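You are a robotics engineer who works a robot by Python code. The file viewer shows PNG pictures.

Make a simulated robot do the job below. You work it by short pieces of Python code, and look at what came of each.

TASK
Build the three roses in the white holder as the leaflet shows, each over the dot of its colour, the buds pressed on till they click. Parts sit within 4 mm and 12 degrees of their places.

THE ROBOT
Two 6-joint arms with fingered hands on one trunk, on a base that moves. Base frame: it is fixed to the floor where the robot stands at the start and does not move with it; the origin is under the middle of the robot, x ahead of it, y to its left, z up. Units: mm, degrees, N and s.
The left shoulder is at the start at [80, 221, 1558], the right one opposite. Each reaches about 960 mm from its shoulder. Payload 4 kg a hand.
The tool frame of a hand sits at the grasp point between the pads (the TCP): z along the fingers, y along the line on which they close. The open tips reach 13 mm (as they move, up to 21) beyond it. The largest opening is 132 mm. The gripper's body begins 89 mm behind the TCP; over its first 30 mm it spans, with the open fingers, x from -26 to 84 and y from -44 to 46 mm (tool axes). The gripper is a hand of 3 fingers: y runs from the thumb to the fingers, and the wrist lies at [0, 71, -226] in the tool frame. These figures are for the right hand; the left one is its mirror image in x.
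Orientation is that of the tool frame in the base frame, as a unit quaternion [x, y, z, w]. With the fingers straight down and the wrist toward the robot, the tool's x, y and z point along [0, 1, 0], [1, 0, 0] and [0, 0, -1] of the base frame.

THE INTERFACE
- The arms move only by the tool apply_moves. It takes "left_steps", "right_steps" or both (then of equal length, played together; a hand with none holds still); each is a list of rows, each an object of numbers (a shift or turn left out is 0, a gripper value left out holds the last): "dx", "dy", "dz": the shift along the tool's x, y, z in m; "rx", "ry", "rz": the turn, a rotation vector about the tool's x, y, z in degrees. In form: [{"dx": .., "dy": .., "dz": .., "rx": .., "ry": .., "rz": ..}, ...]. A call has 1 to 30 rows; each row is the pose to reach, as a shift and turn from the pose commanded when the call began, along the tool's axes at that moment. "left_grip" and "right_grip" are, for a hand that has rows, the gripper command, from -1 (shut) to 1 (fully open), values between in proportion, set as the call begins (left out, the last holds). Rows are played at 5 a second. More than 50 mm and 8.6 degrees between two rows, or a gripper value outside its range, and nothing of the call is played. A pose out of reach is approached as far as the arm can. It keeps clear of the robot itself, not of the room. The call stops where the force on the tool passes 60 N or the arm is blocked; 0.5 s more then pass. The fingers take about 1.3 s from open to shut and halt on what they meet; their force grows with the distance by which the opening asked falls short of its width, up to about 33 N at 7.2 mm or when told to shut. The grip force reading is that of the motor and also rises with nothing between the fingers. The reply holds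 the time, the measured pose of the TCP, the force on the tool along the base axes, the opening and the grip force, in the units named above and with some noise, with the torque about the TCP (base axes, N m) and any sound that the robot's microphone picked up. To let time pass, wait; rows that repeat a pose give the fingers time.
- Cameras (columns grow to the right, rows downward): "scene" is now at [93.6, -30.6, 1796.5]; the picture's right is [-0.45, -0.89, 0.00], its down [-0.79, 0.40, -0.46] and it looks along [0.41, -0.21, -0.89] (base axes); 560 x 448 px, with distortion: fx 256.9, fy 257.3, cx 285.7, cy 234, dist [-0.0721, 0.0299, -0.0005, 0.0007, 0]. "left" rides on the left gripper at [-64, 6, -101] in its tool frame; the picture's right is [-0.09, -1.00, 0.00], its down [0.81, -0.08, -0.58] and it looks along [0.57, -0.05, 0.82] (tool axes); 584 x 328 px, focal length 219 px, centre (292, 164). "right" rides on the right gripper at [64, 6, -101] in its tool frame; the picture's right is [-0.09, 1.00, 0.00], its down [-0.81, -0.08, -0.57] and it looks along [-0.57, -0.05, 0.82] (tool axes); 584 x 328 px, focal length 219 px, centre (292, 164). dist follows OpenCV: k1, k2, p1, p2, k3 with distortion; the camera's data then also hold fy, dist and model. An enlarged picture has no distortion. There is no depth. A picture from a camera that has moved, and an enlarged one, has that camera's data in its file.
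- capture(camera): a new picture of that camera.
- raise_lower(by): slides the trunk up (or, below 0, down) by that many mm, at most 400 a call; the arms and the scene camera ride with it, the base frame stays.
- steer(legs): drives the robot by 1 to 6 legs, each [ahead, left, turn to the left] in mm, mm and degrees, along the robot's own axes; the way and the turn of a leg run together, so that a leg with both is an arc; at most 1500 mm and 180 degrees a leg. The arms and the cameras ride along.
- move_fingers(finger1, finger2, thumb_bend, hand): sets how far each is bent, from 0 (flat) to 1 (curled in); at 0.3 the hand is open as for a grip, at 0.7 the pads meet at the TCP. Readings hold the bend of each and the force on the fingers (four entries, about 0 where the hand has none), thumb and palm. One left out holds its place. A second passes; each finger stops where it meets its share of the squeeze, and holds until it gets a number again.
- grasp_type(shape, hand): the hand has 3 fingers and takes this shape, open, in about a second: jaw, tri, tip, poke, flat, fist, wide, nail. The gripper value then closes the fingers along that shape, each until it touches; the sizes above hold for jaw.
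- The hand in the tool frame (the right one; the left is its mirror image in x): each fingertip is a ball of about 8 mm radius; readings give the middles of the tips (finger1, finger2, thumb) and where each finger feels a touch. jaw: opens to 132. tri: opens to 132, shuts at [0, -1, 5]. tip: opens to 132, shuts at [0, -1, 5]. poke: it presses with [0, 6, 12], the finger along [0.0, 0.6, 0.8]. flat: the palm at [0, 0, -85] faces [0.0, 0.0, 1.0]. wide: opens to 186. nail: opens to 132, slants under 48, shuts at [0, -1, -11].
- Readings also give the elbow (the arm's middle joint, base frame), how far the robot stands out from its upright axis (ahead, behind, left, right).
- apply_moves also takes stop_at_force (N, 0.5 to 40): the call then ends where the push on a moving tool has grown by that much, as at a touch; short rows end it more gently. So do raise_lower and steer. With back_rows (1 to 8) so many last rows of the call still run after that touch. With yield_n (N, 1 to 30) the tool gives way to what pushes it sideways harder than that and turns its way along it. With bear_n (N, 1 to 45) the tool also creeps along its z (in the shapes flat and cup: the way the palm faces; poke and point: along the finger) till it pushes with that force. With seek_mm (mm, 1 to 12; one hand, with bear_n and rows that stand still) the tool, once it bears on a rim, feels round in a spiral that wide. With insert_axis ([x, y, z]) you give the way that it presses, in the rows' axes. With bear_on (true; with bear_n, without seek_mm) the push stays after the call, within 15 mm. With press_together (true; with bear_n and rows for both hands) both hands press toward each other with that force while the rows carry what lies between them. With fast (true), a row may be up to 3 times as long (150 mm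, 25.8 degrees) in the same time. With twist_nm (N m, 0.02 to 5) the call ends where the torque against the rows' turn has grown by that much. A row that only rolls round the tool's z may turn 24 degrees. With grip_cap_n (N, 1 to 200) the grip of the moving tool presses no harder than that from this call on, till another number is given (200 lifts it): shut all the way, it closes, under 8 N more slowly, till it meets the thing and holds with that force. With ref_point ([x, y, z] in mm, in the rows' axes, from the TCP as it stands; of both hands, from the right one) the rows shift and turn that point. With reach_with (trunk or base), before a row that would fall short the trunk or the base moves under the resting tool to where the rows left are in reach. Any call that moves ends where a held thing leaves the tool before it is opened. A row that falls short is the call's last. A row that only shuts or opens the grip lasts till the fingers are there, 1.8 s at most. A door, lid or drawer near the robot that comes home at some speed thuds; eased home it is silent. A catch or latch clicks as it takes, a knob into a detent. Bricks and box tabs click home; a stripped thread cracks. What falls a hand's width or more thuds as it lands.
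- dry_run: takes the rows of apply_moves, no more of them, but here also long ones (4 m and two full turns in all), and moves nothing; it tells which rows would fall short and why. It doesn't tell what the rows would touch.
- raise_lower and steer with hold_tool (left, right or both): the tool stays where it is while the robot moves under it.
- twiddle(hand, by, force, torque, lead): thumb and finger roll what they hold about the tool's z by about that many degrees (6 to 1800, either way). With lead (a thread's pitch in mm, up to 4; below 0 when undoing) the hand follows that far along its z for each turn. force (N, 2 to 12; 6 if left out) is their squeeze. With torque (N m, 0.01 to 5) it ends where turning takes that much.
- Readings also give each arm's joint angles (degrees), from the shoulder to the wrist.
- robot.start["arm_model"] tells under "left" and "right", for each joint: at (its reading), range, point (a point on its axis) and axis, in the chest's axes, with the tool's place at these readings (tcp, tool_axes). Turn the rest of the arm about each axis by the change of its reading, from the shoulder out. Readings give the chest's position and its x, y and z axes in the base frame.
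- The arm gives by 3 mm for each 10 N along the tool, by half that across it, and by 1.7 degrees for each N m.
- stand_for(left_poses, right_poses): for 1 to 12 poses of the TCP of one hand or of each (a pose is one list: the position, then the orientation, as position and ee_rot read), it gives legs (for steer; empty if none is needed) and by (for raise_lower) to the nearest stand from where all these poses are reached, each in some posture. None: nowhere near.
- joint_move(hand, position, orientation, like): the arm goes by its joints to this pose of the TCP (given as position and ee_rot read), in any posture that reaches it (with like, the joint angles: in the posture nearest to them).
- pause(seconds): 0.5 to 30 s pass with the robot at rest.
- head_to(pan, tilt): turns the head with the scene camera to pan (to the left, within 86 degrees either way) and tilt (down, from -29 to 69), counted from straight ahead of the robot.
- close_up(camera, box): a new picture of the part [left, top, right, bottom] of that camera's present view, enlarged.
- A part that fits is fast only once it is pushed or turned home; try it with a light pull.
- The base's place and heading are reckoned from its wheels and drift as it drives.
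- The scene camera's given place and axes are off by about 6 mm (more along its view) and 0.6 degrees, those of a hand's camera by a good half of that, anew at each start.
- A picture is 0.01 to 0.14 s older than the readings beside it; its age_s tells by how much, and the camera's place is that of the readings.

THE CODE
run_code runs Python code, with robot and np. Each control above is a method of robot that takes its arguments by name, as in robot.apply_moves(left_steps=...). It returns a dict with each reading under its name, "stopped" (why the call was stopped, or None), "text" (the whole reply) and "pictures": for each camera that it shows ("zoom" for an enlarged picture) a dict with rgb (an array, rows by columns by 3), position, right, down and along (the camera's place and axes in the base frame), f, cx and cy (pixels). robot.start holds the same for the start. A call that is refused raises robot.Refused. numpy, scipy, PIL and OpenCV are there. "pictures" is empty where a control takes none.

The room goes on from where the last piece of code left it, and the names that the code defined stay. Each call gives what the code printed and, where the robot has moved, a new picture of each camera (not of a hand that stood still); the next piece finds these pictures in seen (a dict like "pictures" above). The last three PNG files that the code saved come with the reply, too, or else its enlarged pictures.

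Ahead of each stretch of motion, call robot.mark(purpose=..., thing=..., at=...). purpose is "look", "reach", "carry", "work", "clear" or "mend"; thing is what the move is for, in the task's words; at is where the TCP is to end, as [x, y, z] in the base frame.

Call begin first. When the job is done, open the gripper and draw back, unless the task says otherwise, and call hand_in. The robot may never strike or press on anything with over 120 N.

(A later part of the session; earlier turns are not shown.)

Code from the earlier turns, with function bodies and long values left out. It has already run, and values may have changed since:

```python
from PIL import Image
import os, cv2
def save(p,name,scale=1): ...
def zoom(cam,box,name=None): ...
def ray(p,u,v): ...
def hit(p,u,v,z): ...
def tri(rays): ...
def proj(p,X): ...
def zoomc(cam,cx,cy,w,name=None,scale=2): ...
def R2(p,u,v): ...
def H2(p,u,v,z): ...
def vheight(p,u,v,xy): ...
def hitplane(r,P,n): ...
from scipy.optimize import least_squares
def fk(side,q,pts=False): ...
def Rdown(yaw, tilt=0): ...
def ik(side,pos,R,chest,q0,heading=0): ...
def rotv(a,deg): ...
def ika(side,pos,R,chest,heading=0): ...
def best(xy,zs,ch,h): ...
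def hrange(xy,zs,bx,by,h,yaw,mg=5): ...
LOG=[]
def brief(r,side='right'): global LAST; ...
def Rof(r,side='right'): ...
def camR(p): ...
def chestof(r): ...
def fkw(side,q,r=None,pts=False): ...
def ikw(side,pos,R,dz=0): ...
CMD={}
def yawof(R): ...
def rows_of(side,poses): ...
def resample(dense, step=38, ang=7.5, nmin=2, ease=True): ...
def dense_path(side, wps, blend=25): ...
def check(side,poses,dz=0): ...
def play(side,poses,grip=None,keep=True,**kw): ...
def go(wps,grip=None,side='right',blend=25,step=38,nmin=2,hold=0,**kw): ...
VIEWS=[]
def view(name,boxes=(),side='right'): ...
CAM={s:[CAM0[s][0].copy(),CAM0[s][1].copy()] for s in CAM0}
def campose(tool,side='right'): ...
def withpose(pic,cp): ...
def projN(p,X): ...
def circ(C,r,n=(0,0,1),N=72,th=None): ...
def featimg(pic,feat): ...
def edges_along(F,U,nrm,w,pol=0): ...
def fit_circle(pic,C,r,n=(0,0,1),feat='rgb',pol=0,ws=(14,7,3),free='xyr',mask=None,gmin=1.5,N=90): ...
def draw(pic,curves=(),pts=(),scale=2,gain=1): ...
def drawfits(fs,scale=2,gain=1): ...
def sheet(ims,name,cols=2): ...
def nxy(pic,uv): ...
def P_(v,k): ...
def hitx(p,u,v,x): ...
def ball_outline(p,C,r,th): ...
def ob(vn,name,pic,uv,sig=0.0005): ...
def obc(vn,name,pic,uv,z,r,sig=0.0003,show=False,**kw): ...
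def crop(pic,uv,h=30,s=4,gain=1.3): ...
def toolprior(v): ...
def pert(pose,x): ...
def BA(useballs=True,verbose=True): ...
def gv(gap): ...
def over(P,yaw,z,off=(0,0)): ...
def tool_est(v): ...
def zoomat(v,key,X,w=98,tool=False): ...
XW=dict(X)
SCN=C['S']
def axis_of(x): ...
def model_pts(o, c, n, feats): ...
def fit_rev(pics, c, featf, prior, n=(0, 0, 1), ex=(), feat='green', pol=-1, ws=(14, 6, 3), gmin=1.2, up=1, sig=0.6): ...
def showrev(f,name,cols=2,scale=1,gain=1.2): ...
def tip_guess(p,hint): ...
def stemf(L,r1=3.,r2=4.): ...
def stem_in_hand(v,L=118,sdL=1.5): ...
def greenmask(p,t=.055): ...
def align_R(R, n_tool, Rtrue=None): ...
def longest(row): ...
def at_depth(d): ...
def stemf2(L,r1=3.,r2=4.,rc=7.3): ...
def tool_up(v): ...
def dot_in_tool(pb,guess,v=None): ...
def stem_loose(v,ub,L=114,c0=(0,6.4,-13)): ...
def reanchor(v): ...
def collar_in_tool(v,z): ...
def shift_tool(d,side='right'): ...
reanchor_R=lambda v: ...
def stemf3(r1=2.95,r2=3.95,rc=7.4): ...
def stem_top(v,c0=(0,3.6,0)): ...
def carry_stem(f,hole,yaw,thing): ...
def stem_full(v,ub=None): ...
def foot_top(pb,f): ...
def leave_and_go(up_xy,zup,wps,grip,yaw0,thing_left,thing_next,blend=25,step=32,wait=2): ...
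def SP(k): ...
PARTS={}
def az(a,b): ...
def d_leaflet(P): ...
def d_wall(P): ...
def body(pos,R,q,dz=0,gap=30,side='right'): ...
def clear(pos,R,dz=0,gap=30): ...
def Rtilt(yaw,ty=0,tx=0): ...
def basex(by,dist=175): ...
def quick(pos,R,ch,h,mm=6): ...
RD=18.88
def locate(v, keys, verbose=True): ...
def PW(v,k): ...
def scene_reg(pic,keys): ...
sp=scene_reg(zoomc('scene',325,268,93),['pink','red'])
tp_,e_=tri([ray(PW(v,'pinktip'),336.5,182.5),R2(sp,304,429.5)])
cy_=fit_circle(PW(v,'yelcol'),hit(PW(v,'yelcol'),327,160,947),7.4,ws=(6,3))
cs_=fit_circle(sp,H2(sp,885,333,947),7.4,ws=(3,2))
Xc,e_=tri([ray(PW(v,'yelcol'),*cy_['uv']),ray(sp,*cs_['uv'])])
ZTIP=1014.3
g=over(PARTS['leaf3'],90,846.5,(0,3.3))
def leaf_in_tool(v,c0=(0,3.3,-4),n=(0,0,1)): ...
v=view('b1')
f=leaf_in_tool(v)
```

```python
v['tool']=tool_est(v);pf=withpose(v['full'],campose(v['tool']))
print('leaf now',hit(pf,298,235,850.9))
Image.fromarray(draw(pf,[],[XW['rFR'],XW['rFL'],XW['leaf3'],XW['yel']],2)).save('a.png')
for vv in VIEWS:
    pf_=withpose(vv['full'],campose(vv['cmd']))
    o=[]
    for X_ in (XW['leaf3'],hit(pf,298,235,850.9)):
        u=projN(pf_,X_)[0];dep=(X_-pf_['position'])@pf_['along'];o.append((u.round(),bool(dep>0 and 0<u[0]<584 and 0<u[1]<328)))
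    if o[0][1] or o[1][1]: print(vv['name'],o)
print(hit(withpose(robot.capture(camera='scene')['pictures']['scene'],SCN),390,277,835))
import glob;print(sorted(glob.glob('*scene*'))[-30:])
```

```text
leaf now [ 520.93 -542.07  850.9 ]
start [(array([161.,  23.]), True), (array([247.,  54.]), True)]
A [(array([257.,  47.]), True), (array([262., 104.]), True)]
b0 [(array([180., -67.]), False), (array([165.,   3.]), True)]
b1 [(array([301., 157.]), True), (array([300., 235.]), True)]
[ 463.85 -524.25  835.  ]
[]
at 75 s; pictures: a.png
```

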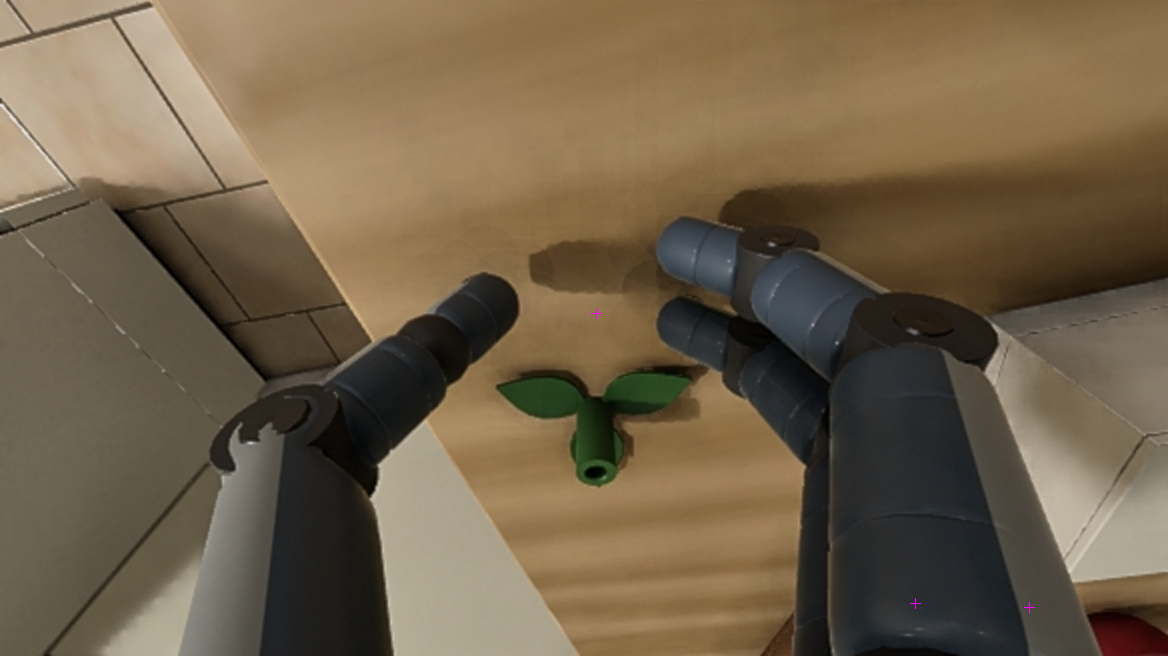

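```python
print([l for l in LOG[-1].split('\n') if not l.startswith(('left','right_','chest','head','stands','robot','trunk'))])
print([ (i,l) for i,t in enumerate(LOG) for l in t.split('\n') if 'sound' in l.lower() or 'heard' in l.lower()])
sp=scene_reg(zoomc('scene',300,255,200),['pink','red'])
Image.fromarray(draw(sp,[],list(PARTS.values()),2)).save('a.png')
p=zoomat(v,'c',(-62,-1,-4),98,True)
f=fit_circle(p,hit(withpose(v['full'],CAM['right']),298,235,-4),6.98,free='xyz',ws=(8,4,2),gmin=.8);print(f['C'],f['inl'])
pw=withpose(v['z']['c'],campose(v['tool']));print(v['tool'][0]+v['tool'][1]@f['C'],hit(pw,*f['uv'],850.9))
print([az(hit(pf,*t,827.5),hit(pw,*f['uv'],850.9))%120 for t in ((248,193),(346,189))])
Image.fromarray(drawfits([f],1)).save('b.png')
```

```text
['t: 74.5', "right joints allow a turn about the tool's z of: [130.0, -30.0]"]
[]
scene pink [ 1.66 -0.52  0.  ] 82
scene red [ 1.88 -0.58  0.  ] 90
[-72.34  -4.37   3.2 ] 25
[ 531.31 -543.04  842.78] [ 520.54 -542.32  850.9 ]
[np.float64(0.14467125514185852), np.float64(114.58506592161531)]
at 75 s; pictures: a.png, b.png
```

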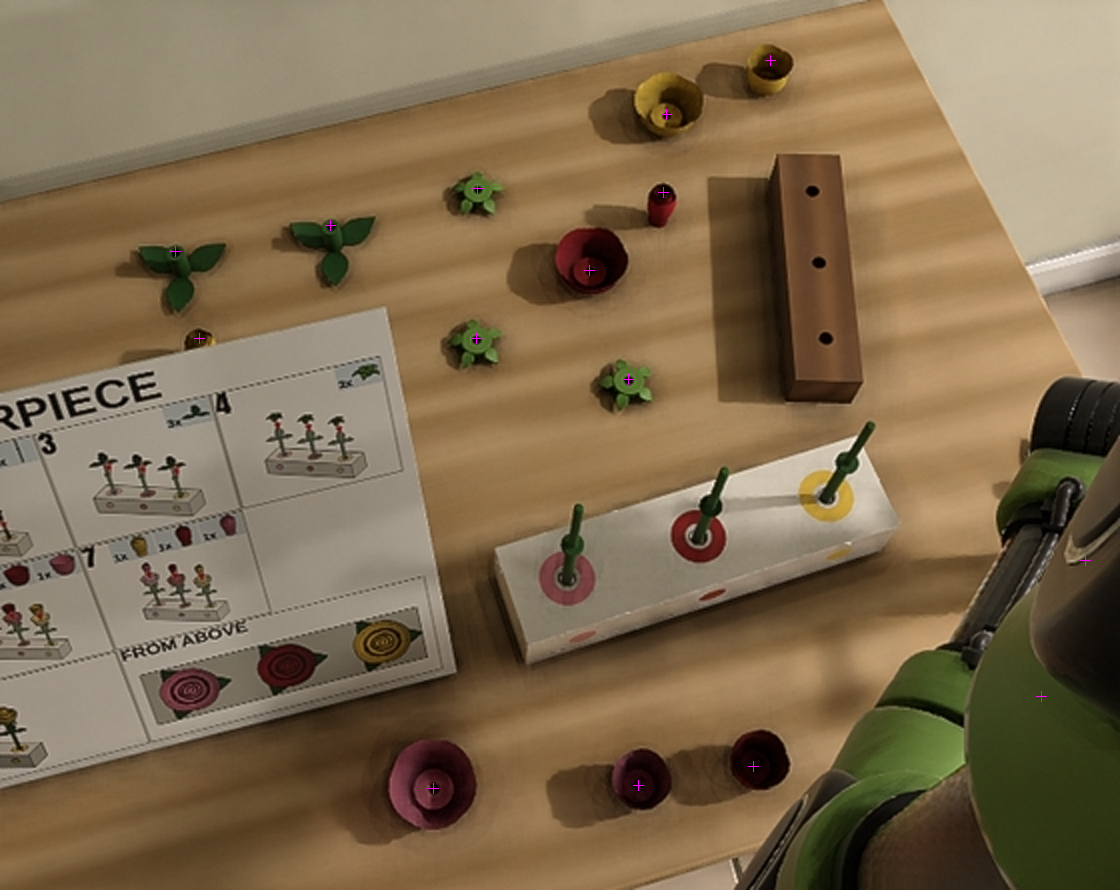

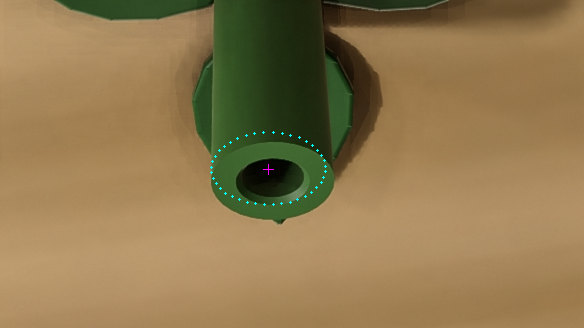

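```python
f=fit_circle(pw,hit(pw,272,180,850.9),6.98,free='xyr',ws=(5,3,2),gmin=.6);print(f['C'],f['r'],f['inl'])
PARTS['leaf3']=f['C'].copy()
print([az(hit(pf,*t,827.5),f['C'])%120 for t in ((248,193),(346,189))],az(hit(pw,279,223,827.5),f['C']))
CMD['right']=[v['tool'][0].copy(),v['tool'][1].copy()]
g=over(PARTS['leaf3'],90,846.5,(0,3.3))
robot.mark(purpose='reach',thing='leaves for the yellow rose',at=list(g[0]))
r=go([(CMD['right'][0]*.5+g[0]*.5+[0,-1,3],90),g],step=20)
def leaf_in_tool(v,c0=(0,3.3,-4),n=(0,0,1)):
    p=zoomat(v,'c',(0,3,0),110,True)
    # start from the dark bore
    g_=cv2.GaussianBlur(p['rgb'][...,1],(0,0),9);u=projN(p,c0)[0].astype(int)
    sub=g_[max(u[1]-60,0):u[1]+60,u[0]-55:u[0]+55];m=(sub<sub.min()+10).astype(np.uint8);n_,lab=cv2.connectedComponents(m)
    i,j=np.unravel_index(sub.argmin(),sub.shape);ys,xs=np.nonzero(lab==lab[i,j]);uv=(xs.mean()+u[0]-55,ys.mean()+max(u[1]-60,0)+5)
    f=fit_circle(p,hit(p,*uv,c0[2]),6.98,n=n,feat='rgb',pol=0,free='xy',ws=(14,8),gmin=.6)
    f=fit_circle(p,f['C'],6.98,n=n,feat='rgb',pol=0,free='xyz',ws=(7,4,2),gmin=.6);print('tube top',f['C'],f['inl']);return f
v=view('b2');f=leaf_in_tool(v);Image.fromarray(drawfits([f])).save('a.png');print(toolprior(v)[0]-v['cmd'][0])
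```

```text
[ 522.75 -542.04  850.9 ] 6.9901670906413695 87
[np.float64(117.59587882062529), np.float64(117.61458979135607)] -2.550852959665714
t 76.0 stopped None pos [524.3, -544.5, 845.5] yaw 90.0 tilt 0.11 F [0.3, 0.2, 0.6] gap 37.3 gf 0.0 q [57.9, -4.8, 0.0, 82.7, -37.0, -56.4, -113.1] chest [112.8, -85.0, 1557.8]
   meas-cmd [ 1.55  0.84 -1.  ] [-0.   -0.11  0.  ]
tube top [ 0.46  2.61 -4.85] 87
[ 1.44  0.61 -1.36]
at 76 s; pictures: scene, right, a.png
```

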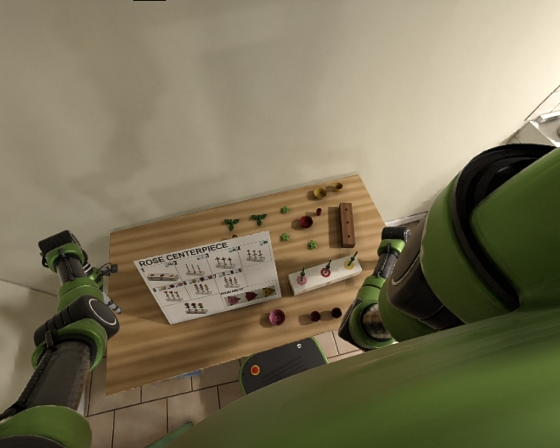

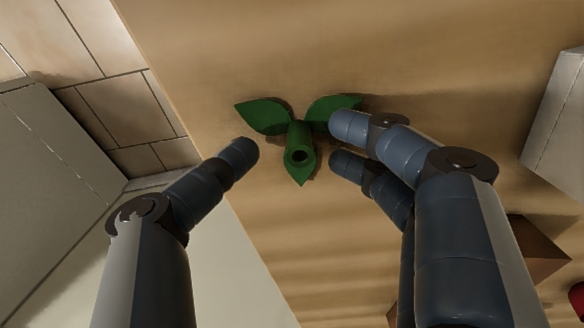

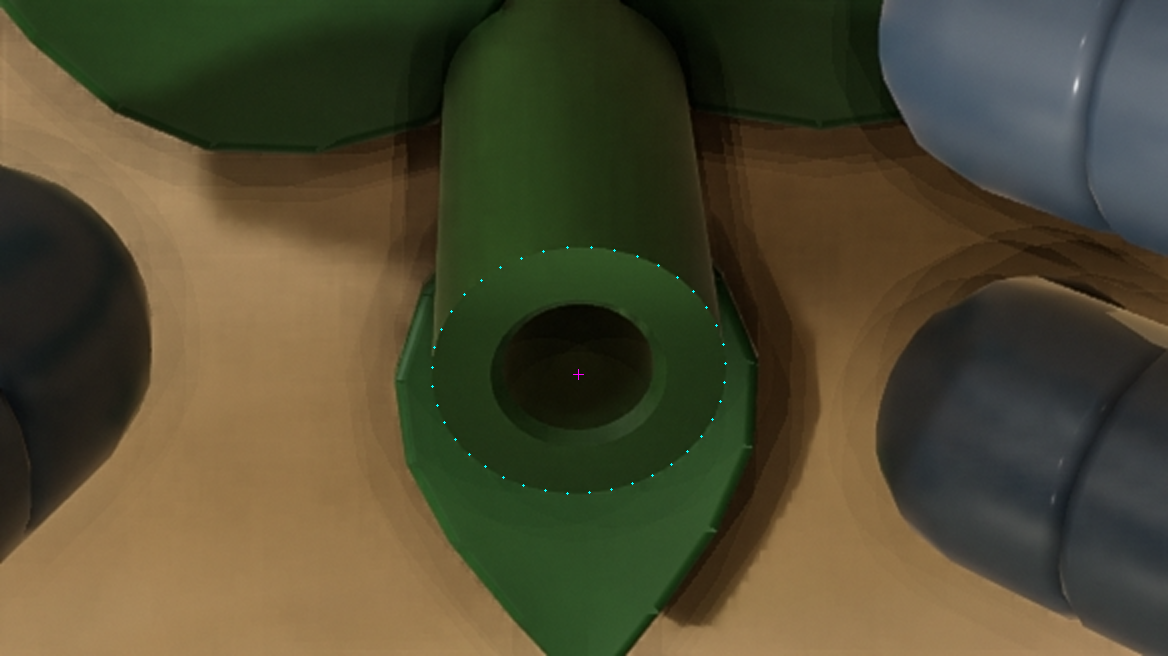

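```python
def blade_tips(v,c,n,a0,rad=39.8,h=-23.4):
    # predicted tips in the tool frame; a0: angle of first blade about the tool z from tool x
    n=np.array(n,float);ex=np.array([1.,0,0]);ex-=n*(n@ex);ex/=np.linalg.norm(ex);ey=np.cross(ex,n)
    return [c+n*h+rad*(np.cos(np.radians(a0+k*120))*ex+np.sin(np.radians(a0+k*120))*ey) for k in range(3)]
g=shift_tool((.4,-.6,0))
r=play('right',[g]*6,grip=-1,grip_cap_n=7.5)
print(r['right_finger forces'],r.get('right_touch'),r['right_fingertips'])
v=view('b3');f=leaf_in_tool(v,(0,3.3,-4.8))
if min(np.array(r['right_finger forces'])[[0,1,4]])>.8:
    tip=np.r_[XW['yel'][:2]+[-5.2,3.6],ZTIP];yaw=90+43
    h=over(tip,yaw,ZTIP+12+26,f['C'][:2]);p0,R0=CMD['right']
    robot.mark(purpose='carry',thing='leaves onto the yellow stem',at=list(h[0]))
    r=go([(p0+[0,0,45],90),((p0[0],p0[1]+40,1062),112),(h[0]+[0,-25,10],yaw-3),h],blend=[25,60,15],step=34,hold=1)
    print(r['right_finger forces'],r.get('right_touch'),r['right_fingertips'])
    v=view('b4');f=leaf_in_tool(v,f['C']);save(v['full'],'b.png',2)
Image.fromarray(drawfits([f])).save('a.png')
```

```text
t 78.5 stopped None pos [522.4, -544.6, 845.0] yaw 90.0 tilt 0.11 F [0.2, -0.3, -0.2] gap 3.2 gf 4.8 q [58.2, -4.9, 0.0, 82.7, -36.9, -56.2, -113.4] chest [112.6, -84.9, 1557.8]
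   meas-cmd [ 0.05  1.34 -1.5 ] [-0.   -0.11  0.  ]
[2.8, 3.0, 0.1, 0.0, 4.8, 0.0] [[6.7, 7.9, 4.9], [-6.8, 9.9, 5.2], [-2.4, -1.4, 4.1]] [[12.0, 8.5, 4.9], [-12.0, 12.8, 5.0], [0.0, -7.7, 3.4]]
tube top [ 4.43 -0.12 -5.64] 39
t 81.6 stopped None pos [517.9, -356.4, 1053.4] yaw 132.8 tilt 0.16 F [0.7, 0.3, -0.4] gap 3.1 gf 5.4 q [29.7, -25.0, 0.0, 134.3, -23.5, -76.5, -144.2] chest [114.3, -84.5, 1557.0]
   meas-cmd [0.35 0.23 1.1 ] [-0.15  0.06 -0.18]
[2.7, 3.1, 0.1, 0.1, 4.5, 0.1] [[5.1, 6.3, 4.7], [-6.5, 10.1, 5.0], [-2.1, -0.8, 4.1]] [[11.9, 8.3, 4.4], [-12.0, 12.8, 5.0], [-0.6, -8.0, 2.9]]
tube top [ 0.34  5.85 -6.78] 49
at 82 s; pictures: scene, right, b.png, a.png
```

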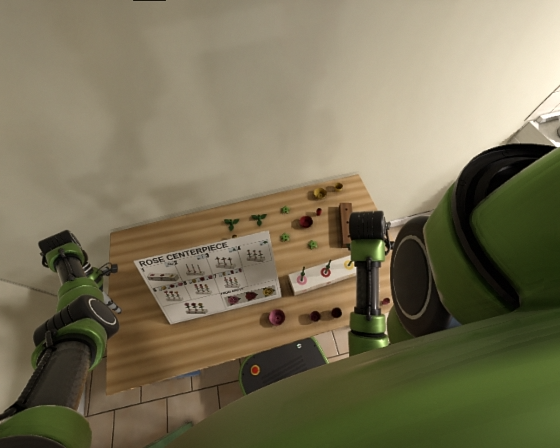

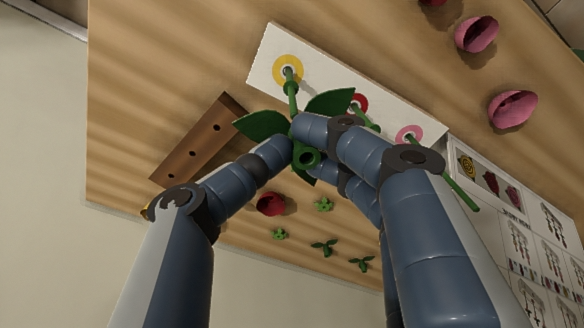

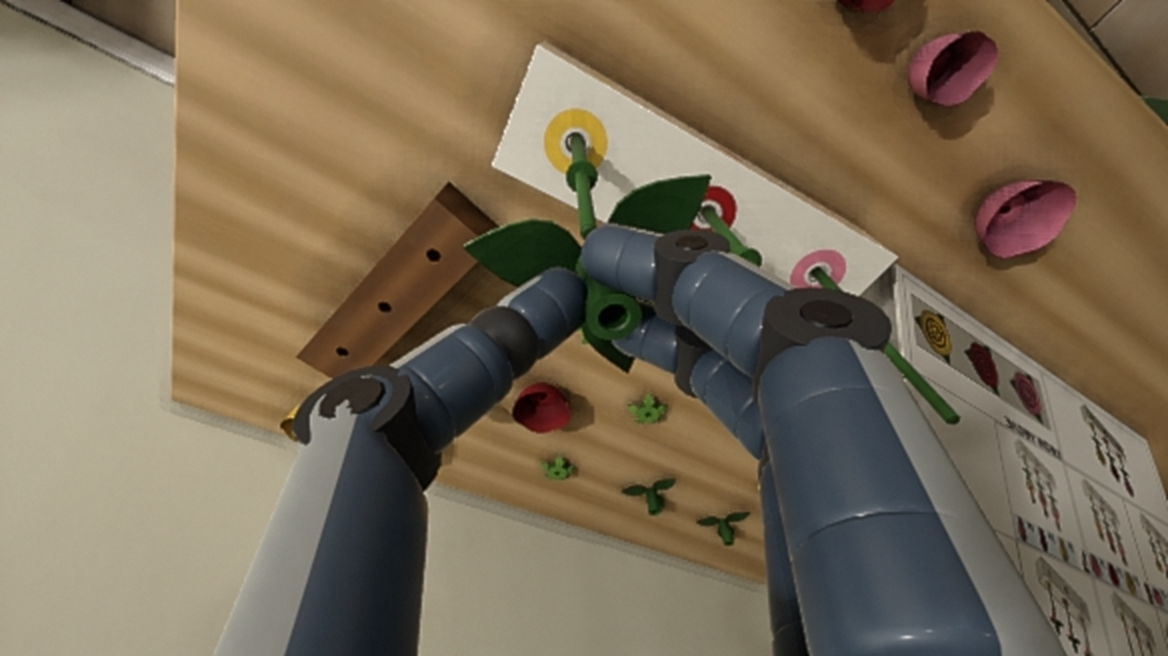

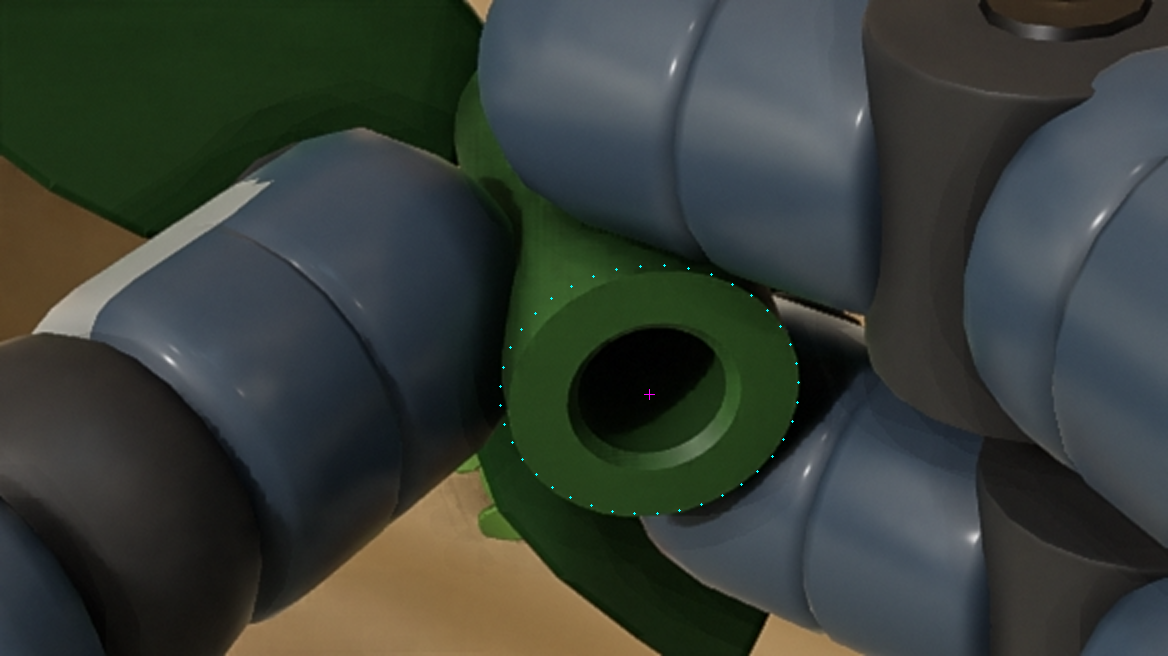

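```python
pl_=[]
for k,(u,w_) in dict(l1=(240,120),l2=(350,95),l3=(312,180)).items():
    v['z'][k]=zoomc('right',u,w_,98);pl_.append(v['z'][k]['rgb'])
pt=zoomat(v,'tip',tip,98);pl_.append(pt['rgb']);zoomat(v,'yel',XW['yel']);zoomat(v,'pink',XW['pink']);zoomat(v,'col',XW['yel']+[0,0,70])
sheet(pl_,'a.png')
p=withpose(v['z']['c'],CAM['right'])
f=fit_circle(p,hit(p,326,196.5,-5.5),6.98,n=(0.05,-.15,1),free='xyzn',ws=(5,3,2),gmin=.5);print(f['C'],f['n']*57.3,f['inl'],f['rms'])
Image.fromarray(drawfits([f],1)).save('b.png')
```

```text
[-0.76  6.11 -5.54] [ 0.32 -6.17 56.97] 82 0.21506178331812087
at 82 s; pictures: a.png, b.png
```

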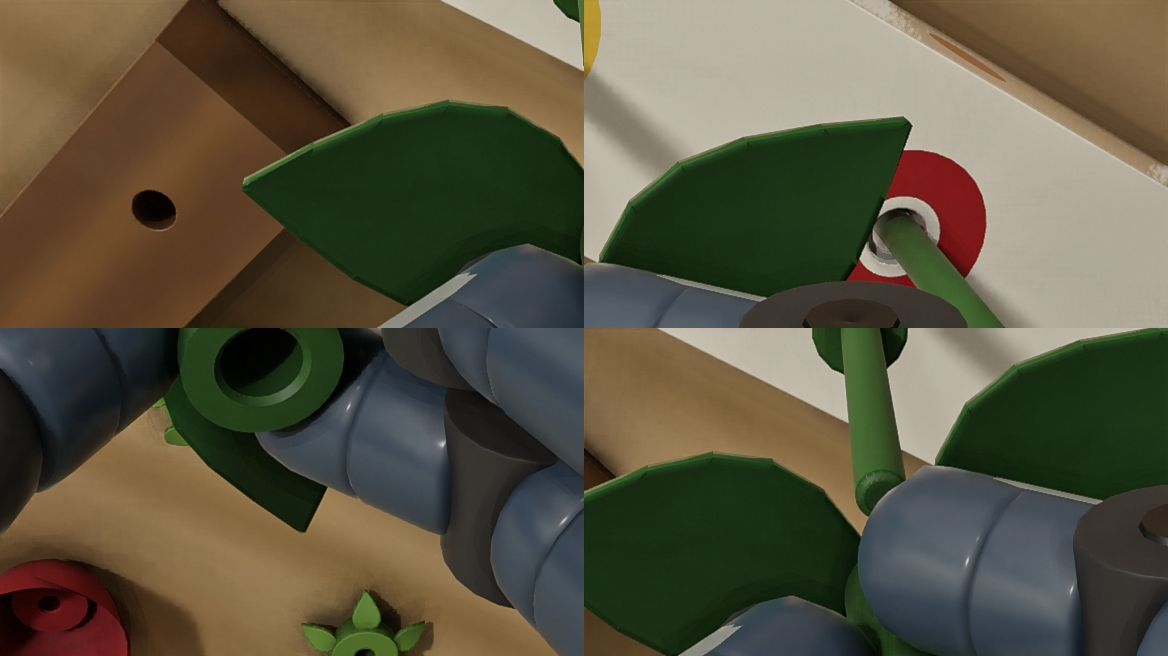

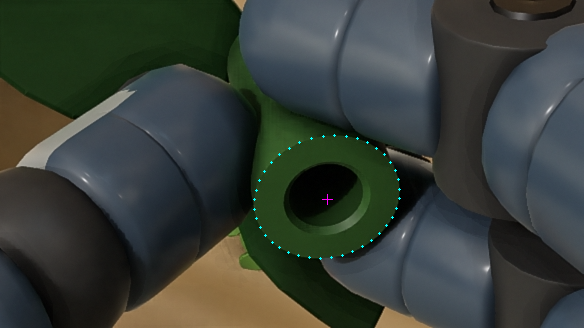

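```python
def leaf_pose(f,tips,a0):
    # tips: list of (pic in tool frame, uv, index)
    def g(x):
        n=np.array([x[0],x[1],-np.sqrt(1-x[0]**2-x[1]**2)]);P=blade_tips(None,f['C'],n,x[2],x[3],x[4])
        return np.r_[np.concatenate([(projN(p,P[k])[0]-uv)/2 for p,uv,k in tips]),(x[3]-39.9)/.3,(x[4]+23.4)/1]
    s=least_squares(g,[0,0,a0,39.9,-23.4]);x=s.x;print('tilt(up axis)',x[:2]*57.3,'a0,rad,h',x[2:],'res',s.fun)
    return np.array([x[0],x[1],-np.sqrt(1-x[0]**2-x[1]**2)]),x[2]
TP=lambda k: withpose(v['z'][k],CAM['right'])
print([projN(TP('l1'),b).round() for b in blade_tips(None,f['C'],(0,.1,-1),60)])
n,a0=leaf_pose(f,[(TP('l1'),(243,185),2),(TP('l2'),(325,121),0),(TP('l3'),(303,203),1)],50)
locate(v,['yel','pink']);print(v['tool'][0]-v['cmd'][0])
pt=PW(v,'tip');ft=fit_circle(pt,hit(pt,296,168,ZTIP),1.95,ws=(4,2),gmin=.5);print(ft['C']-XW['yel'],ft['r'],ft['inl'])
pc=PW(v,'col');fc=fit_circle(pc,hit(pc,*projN(pc,XW['yel']+[-3,2.5,70.3])[0],946.6),7.4,ws=(12,6,3));print(fc['C']-XW['yel'],fc['r'],fc['inl'])
sheet([crop(pt,ft['uv'],40,6,1.5),drawfits([fc],1)],'a.png')
```

```text
[array([[1016.,   24.]]), array([[680., 567.]]), array([[259., 121.]])]
tilt(up axis) [0.11 6.05] a0,rad,h [ 51.05  39.96 -23.14] res [ 0.01 -0.06 -0.08  0.05  0.05 -0.04  0.19  0.26]
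yel [ 1.52  0.59 -0.6 ] 75
pink [ 1.26  1.32 -1.15] 63
[-1.13 -0.74  1.03]
[ -5.83   4.09 138.05] 2.0083972877227527 56
[-3.17  2.32 70.35] 7.441570074550309 73
at 82 s; pictures: a.png
```

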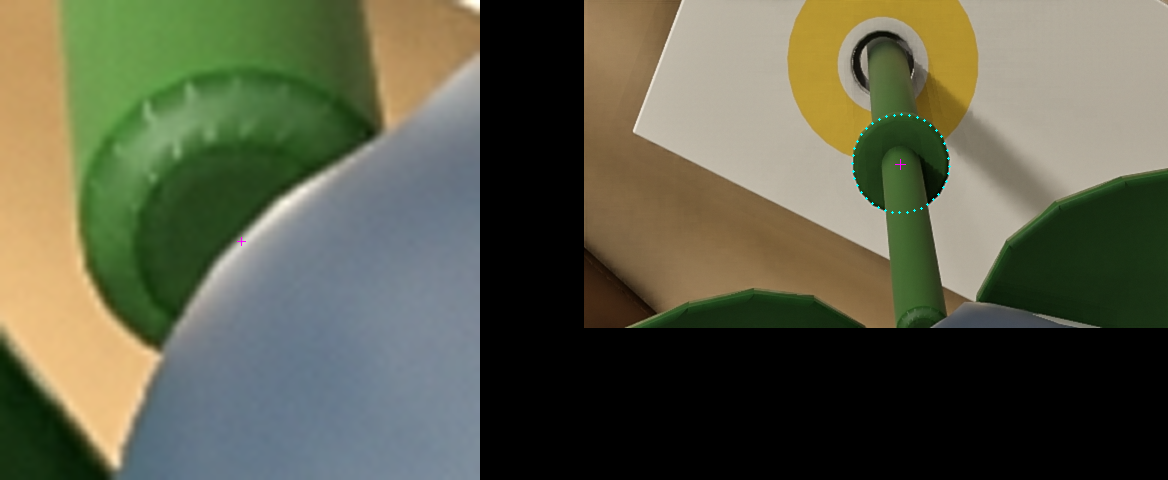

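```python
TIP={'yel':ft['C'].copy()}
def hand_for(n,yaw): return align_R(Rdown(yaw),n)
def anchor(v): CMD['right']=[v['tool'][0].copy(),v['tool'][1].copy()]
anchor(v)
b=f['C']-n*30.2;yaw=40.4+120-90+a0;print(b,yaw)
Rn=hand_for(n,yaw);h=(TIP['yel']+[0,0,4]-Rn@b,Rn)
r=play('right',resample(dense_path('right',[h]),step=6,ang=4)+[h])
def leaf_meas(v,f0,n0):
    p=zoomat(v,'c',f0,110,True)
    f=fit_circle(p,f0,6.98,n=-n0,free='xyzn',ws=(10,5,3,2),gmin=.5);print('top',f['C'],'up',-f['n'][:2]*57.3,f['inl'],round(f['rms'],2));return f
def stem_now(v,k,dots):
    for d in dots: zoomat(v,d,XW[d])
    locate(v,dots);off=TIP[k]-XW[k];g=XW[k]+[off[0]*.55,off[1]*.55,70.3]
    zoomat(v,'col',g);pc=PW(v,'col');fc=fit_circle(pc,g,7.42,ws=(10,5,3),free='xy');print('collar',fc['C']-XW[k],fc['inl'],'tool-cmd',v['tool'][0]-v['cmd'][0]);return fc
v=view('b5');f=leaf_meas(v,f['C'],n);fc=stem_now(v,'yel',['yel'])
b=f['C']-n*30.2;print('bore - tip',v['tool'][0]+v['tool'][1]@b-TIP['yel'],'axis',v['tool'][1]@n*57.3)
sheet([drawfits([f],1),drawfits([fc],1)],'a.png')
```

```text
[-0.81  2.92 24.49] 121.44623832522365
t 82.9 stopped None pos [517.0, -363.0, 1042.9] yaw 121.7 tilt 5.95 F [-0.6, -0.1, -0.9] gap 3.0 gf 5.3 q [33.4, -20.8, 0.0, 130.6, -23.1, -84.5, -138.5] chest [114.6, -84.6, 1556.9]
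   meas-cmd [1.03 1.34 0.55] [-0.02 -0.16  0.26]
top [-0.7   6.11 -5.61] up [-0.35  6.25] 81 0.24
yel [ 0.67  0.28 -0.25] 78
collar [-3.15  2.74 70.3 ] 58 tool-cmd [-0.1   0.48  0.01]
bore - tip [-0.12  0.44  4.07] axis [-0.09  0.   57.3 ]
at 83 s; pictures: scene, right, a.png
```

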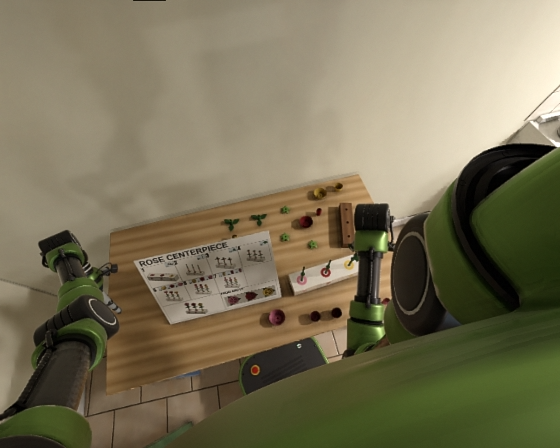

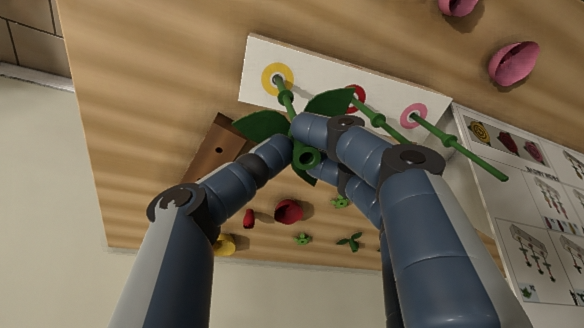

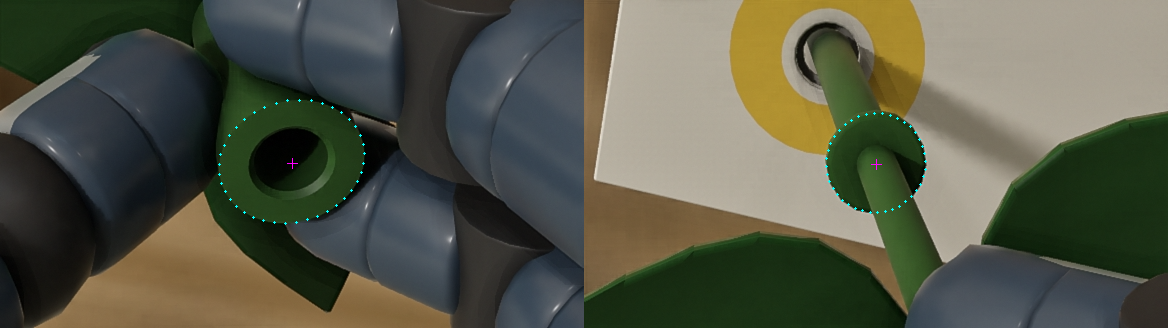

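```python
p0,R0=CMD['right']
r=play('right',[(p0+[0,0,-z],R0) for z in (2,3.5,5,6.5,8.5,10.5,13)],stop_at_force=3)
print(r['right_finger forces'],r.get('right_touch'),r['right_mean force'] if 'right_mean force' in r else '')
v=view('b6');f2=leaf_meas(v,f['C'],n);fc=stem_now(v,'yel',['yel'])
print('bore - tip',v['tool'][0]+v['tool'][1]@(f2['C']+f2['n']*30.2)-TIP['yel'])
sheet([drawfits([f2],1),drawfits([fc],1)],'a.png')
```

```text
t 84.7 stopped None pos [516.6, -361.7, 1028.3] yaw 121.7 tilt 5.84 F [0.2, 0.0, -0.4] gap 3.0 gf 4.7 q [33.3, -21.3, 0.0, 128.7, -23.3, -82.3, -137.4] chest [114.3, -84.5, 1556.9]
   meas-cmd [ 0.63  2.64 -1.05] [-0.13 -0.2   0.27]
[2.7, 3.2, 0.1, 0.0, 4.4, 0.1] [[5.0, 6.4, 4.3], [-6.8, 9.7, 5.3], [-1.1, -0.9, 3.9]] 
top [-0.71  6.15 -5.62] up [-0.32  6.38] 84 0.25
yel [ 0.87  0.59 -0.62] 79
collar [-3.18  2.8  70.3 ] 56 tool-cmd [-0.17  0.81  0.03]
bore - tip [-0.29  0.51 -8.9 ]
at 85 s; pictures: scene, right, a.png
```

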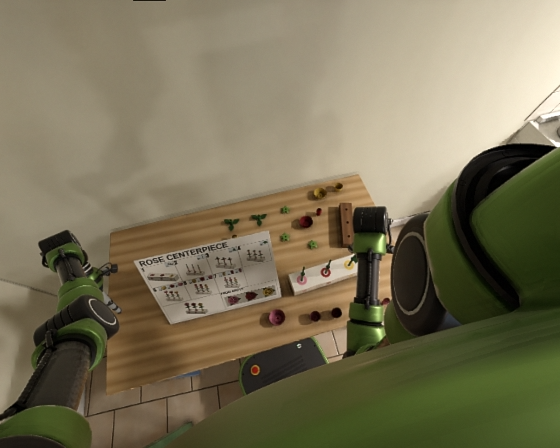

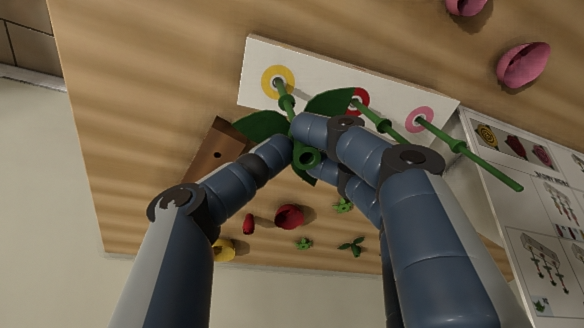

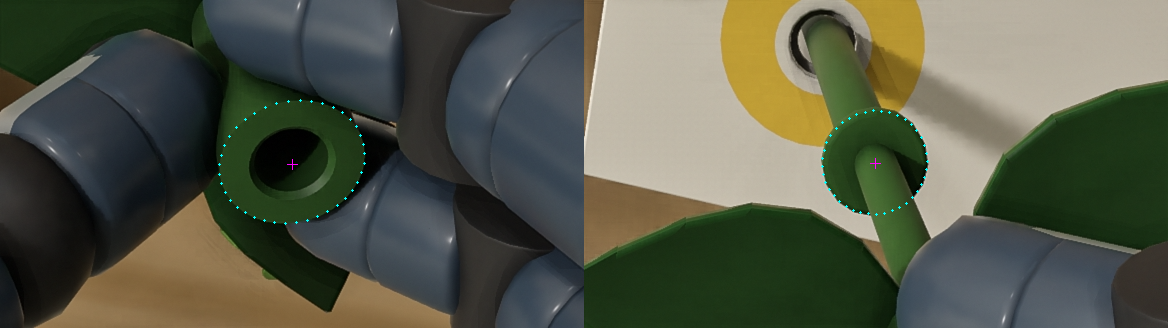

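```python
def slide_down(v,b,k,zseat,zs=None,**kw):
    p0,R0=CMD['right'];bw=v['tool'][0]+v['tool'][1]@b;d=np.r_[XW[k][:2]-bw[:2],0];D=bw[2]-zseat;print('slide',d,D)
    n_=max(2,int(np.ceil((D-3)/4.8)));zs=list(np.linspace(0,D-3,n_+1)[1:])+[D-1.2,D]
    return play('right',[(p0+d*min(1,z/min(22,D))-[0,0,z],R0) for z in zs],stop_at_force=3,**kw)
r=slide_down(v,f2['C']+f2['n']*30.2,'yel',947.8)
print(r['right_finger forces'],r.get('right_touch'))
v=view('b7');f2=leaf_meas(v,f2['C'],n);zoomat(v,'yel',XW['yel']);zoomat(v,'pink',XW['pink']);locate(v,['yel','pink'])
print('bore - dot',v['tool'][0]+v['tool'][1]@(f2['C']+f2['n']*30.2)-XW['yel'])
save(v['full'],'a.png',2)
```

```text
slide [ 6.12 -4.6   0.  ] 57.59610071139059
t 87.9 stopped None pos [522.9, -367.4, 971.9] yaw 121.7 tilt 5.84 F [0.1, 0.5, 1.7] gap 3.1 gf 5.3 q [34.0, -21.1, 0.0, 118.9, -23.9, -73.2, -134.1] chest [114.2, -84.4, 1557.0]
   meas-cmd [0.81 1.54 0.15] [-0.13 -0.2   0.27]
[2.8, 3.4, 0.0, 0.0, 4.6, 0.0] [[4.9, 5.1, 5.4], [-5.9, 9.4, 5.0], [-2.6, -1.0, 3.4]]
top [-0.72  6.22 -5.93] up [-0.33  6.41] 73 0.24
yel [-0.15 -0.47 -0.17] 73
pink [ 0.12  0.03 -0.41] 81
bore - dot [ 0.62 -0.23 71.87]
at 88 s; pictures: scene, right, a.png
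```

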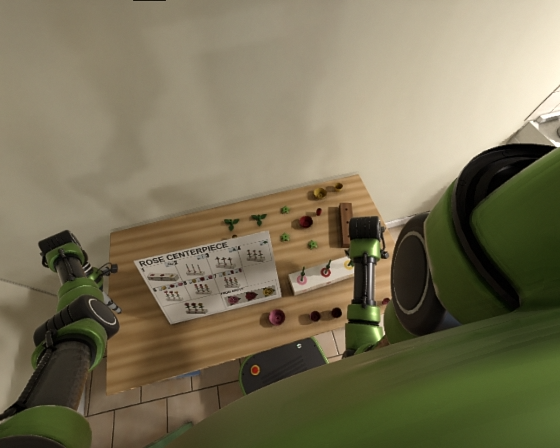

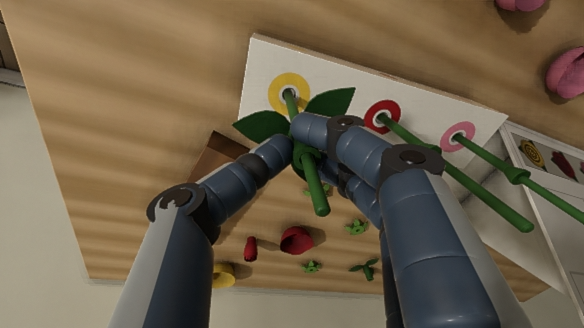

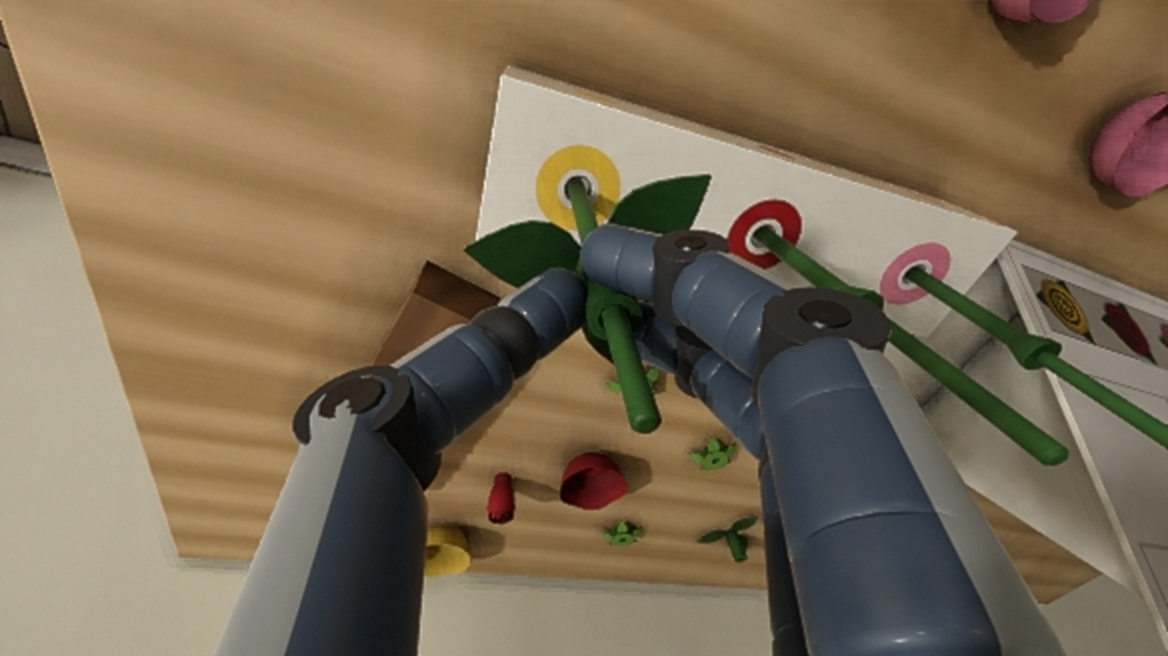

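```python
ZTIP=1015.0
for n_,z,gap in (('leaf2',846.5,36),('sep1',835,44),('sep2',835,44),('sep3',835,44),('rout',850,72),('yout',850,72),('pout',850,72),('yin',850,52),('rin',850,52),('pin',850,52),('rbud',856,42),('pbud',856,42)):
    for dz in (25,0,-30,-65,-100,-130):
        ok=[]
        for y in range(70,211,10):
            c=clear([*PARTS[n_][:2],z],Rdown(y),dz,gap)
            if c[0]>6 and c[1]>12 and c[3]>0:
                q=ikw('right',[*PARTS[n_][:2],z],Rdown(y),dz)[0]
                if q[3]>18 and q[6]<0: ok.append('%d(%d%s)'%(y,min(c[1],c[3],99),'w' if c[3]<c[1] and c[3]<99 else ''))
        if ok and (dz in (0,-65) or n_ in('leaf2','sep2','yin','yout')): print(n_,dz,' '.join(ok))
for k in ('pink','red','yel'):
    for dz in (0,-30,-65):
        print(k,dz,[y for y in range(80,211,10) if all((lambda s:s[1]>7 and s[0][6]<0)(ikw('right',[*XW[k][:2],z],Rdown(y),dz)) for z in (975,1062))])
```

```text
leaf2 0 170(20) 180(16) 190(17)
leaf2 -30 140(27)
leaf2 -65 120(22)
leaf2 -100 100(13)
leaf2 -130 80(13)
sep1 0 160(37w) 170(33w) 180(31w)
sep1 -65 110(54) 120(46) 130(45) 140(45) 150(43w) 160(37w) 170(33w) 180(31w)
sep2 25 70(25) 180(13)
sep2 0 180(13)
sep2 -30 180(13)
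sep2 -65 180(13)
sep2 -100 180(13)
sep2 -130 180(13)
sep3 0 70(71) 80(62) 90(56) 100(52) 110(52) 120(54) 130(60) 140(68) 150(78) 160(89) 170(99)
sep3 -65 70(71) 80(62) 90(56) 100(52) 110(52) 120(54) 130(60) 140(68) 150(78) 160(89) 170(99)
rout 0 70(95) 80(87) 90(82) 100(79) 110(78) 120(79) 130(82) 140(88) 150(93) 160(99) 170(99)
rout -65 70(83) 80(79) 90(76) 100(75) 110(75) 120(77) 130(81) 140(87) 150(93) 160(99) 170(99)
yout -30 160(1w)
yout -65 130(24w) 140(15w) 150(7w) 160(1w)
yout -100 110(25w) 120(25w) 130(24w) 140(15w) 150(7w) 160(1w)
yout -130 90(4w) 100(17w) 110(25w) 120(25w) 130(24w) 140(15w) 150(7w) 160(1w)
pout 0 120(54) 130(47) 140(40) 150(33) 160(28) 170(24) 180(22) 190(22) 200(23) 210(26)
pout -65 140(40) 150(33) 160(28) 170(24) 180(22) 190(22) 200(23) 210(26)
yin -100 140(5w)
yin -130 120(12w) 130(12w) 140(5w)
rin 0 70(99) 80(99) 90(99) 100(99) 110(99) 120(99) 130(99) 140(99) 150(99) 160(99)
rin -65 70(99) 80(99) 90(99) 100(99) 110(99) 120(99) 130(99) 140(99) 150(99) 160(99)
pin 0 80(93) 90(98) 100(99) 110(99) 120(99) 130(99) 140(99) 150(99) 160(99) 170(99) 180(99) 190(99) 200(99) 210(96)
pin -65 110(99) 120(99) 130(99) 140(99) 150(99) 160(99) 170(99) 180(99) 190(99) 200(99)
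rbud 0 90(95w) 100(99) 110(99) 120(99) 130(99) 140(99) 150(99) 160(97w)
rbud -65 70(72w) 80(83w) 90(95w) 100(99) 110(99) 120(99) 130(99) 140(99) 150(99) 160(97w)
pbud 0 70(99) 80(99) 90(99) 100(99) 110(99)
pbud -65 70(99) 80(99) 90(99) 100(99) 110(99)
pink 0 [130, 140, 150, 160, 170, 180, 190]
pink -30 [140]
pink -65 []
red 0 [110, 120, 130, 140, 150, 160]
red -30 [120]
red -65 []
yel 0 [90, 100, 110, 120, 130, 140]
yel -30 [100, 110, 120, 130, 140]
yel -65 [100]
at 88 s; pictures: none, as the robot has not moved
```

```python
ROSE={'pink':(4,ZTIP),'red':(4,ZTIP),'yel':(4,ZTIP)}
def pathcheck(poses,dz=0,gap=36,skip=None,held=None,verbose=False):
    worst=dict(j=999,leaflet=999,wall=999,rose=999)
    for i,(p,R) in enumerate(poses):
        dzi=dz[i] if hasattr(dz,'__len__') else dz
        q,m=ikw('right',p,R,dzi)
        if q is None: worst['j']=-99;continue
        S=body(p,R,q,dzi,gap)
        if held is not None: S=np.vstack([S]+[np.r_[p+R@h[:3],h[3],7][None] for h in held])
        a=(d_leaflet(S[:,:3])-S[:,3]).min();w=(d_wall(S[:,:3])-S[:,3]).min();ro=999
        for k,(rr,zt) in ROSE.items():
            if k==skip: continue
            Q=S[:,:3]-np.r_[XW[k][:2],0];dzz=np.maximum(Q[:,2]-zt,0);dr=np.maximum(np.hypot(Q[:,0],Q[:,1])-rr-5,0)
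            ro=min(ro,(np.hypot(dr,dzz)-S[:,3]).min())
        if verbose: print(p.round(),round(yawof(R)),q.round(),round(m),round(a),round(w),round(ro))
        worst=dict(j=min(worst['j'],round(m)),leaflet=min(worst['leaflet'],round(a)),wall=min(worst['wall'],round(w)),rose=min(worst['rose'],round(ro)))
    return worst
def release(k,thing,zup,yaw,gap,nudge=(0,0),wait=2,rise=4):
    p0,R0=CMD['right'];top=np.r_[XW[k][:2]+nudge,zup]
    robot.mark(purpose='clear',thing=thing,at=list(top))
    first=[(p0,R0)]*wait+[(p0+[0,0,rise],R0)];CMD['right']=list(first[-1])
    rest=resample(dense_path('right',[(np.r_[p0[:2],zup-14],R0),(top,yaw)],blend=10),step=24,ang=6);CMD['right']=[p0,R0]
    print(pathcheck(first+rest,gap=gap,skip=k))
    return play('right',first+rest,grip=gv(gap))
anchor(v)
r=release('yel','leaves on the yellow stem',1050,127,36,nudge=(12,5))
v=view('b8');zoomat(v,'yel',XW['yel']);zoomat(v,'pink',XW['pink']);locate(v,['yel','pink'])
zoomat(v,'leaf',XW['yel']+[0,0,90],170)
def leaf_ref(k): return [XW[k]+[39.9*np.cos(np.radians(a)),39.9*np.sin(np.radians(a)),79] for a in (40.4,160.4,280.4)]
Image.fromarray(draw(PW(v,'leaf'),[circ(XW['yel']+[0,0,102.2],7)],leaf_ref('yel')+[XW['yel']+[0,0,138.7]],2)).save('a.png')
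```

```text
{'j': 15, 'leaflet': 226, 'wall': 378, 'rose': 27}
t 90.7 stopped None pos [531.7, -358.5, 1049.6] yaw 126.6 tilt 0.16 F [0.2, 1.0, 1.1] gap 38.1 gf 0.1 q [28.3, -21.7, 0.0, 131.5, -27.2, -80.3, -137.9] chest [114.0, -84.3, 1556.9]
   meas-cmd [ 0.11 -0.16 -0.4 ] [ 0.07  0.15 -0.38]
yel [ 1.57 -0.03 -0.95] 41
pink [ 1.    0.41 -0.94] 84
at 91 s; pictures: scene, right, a.png
```

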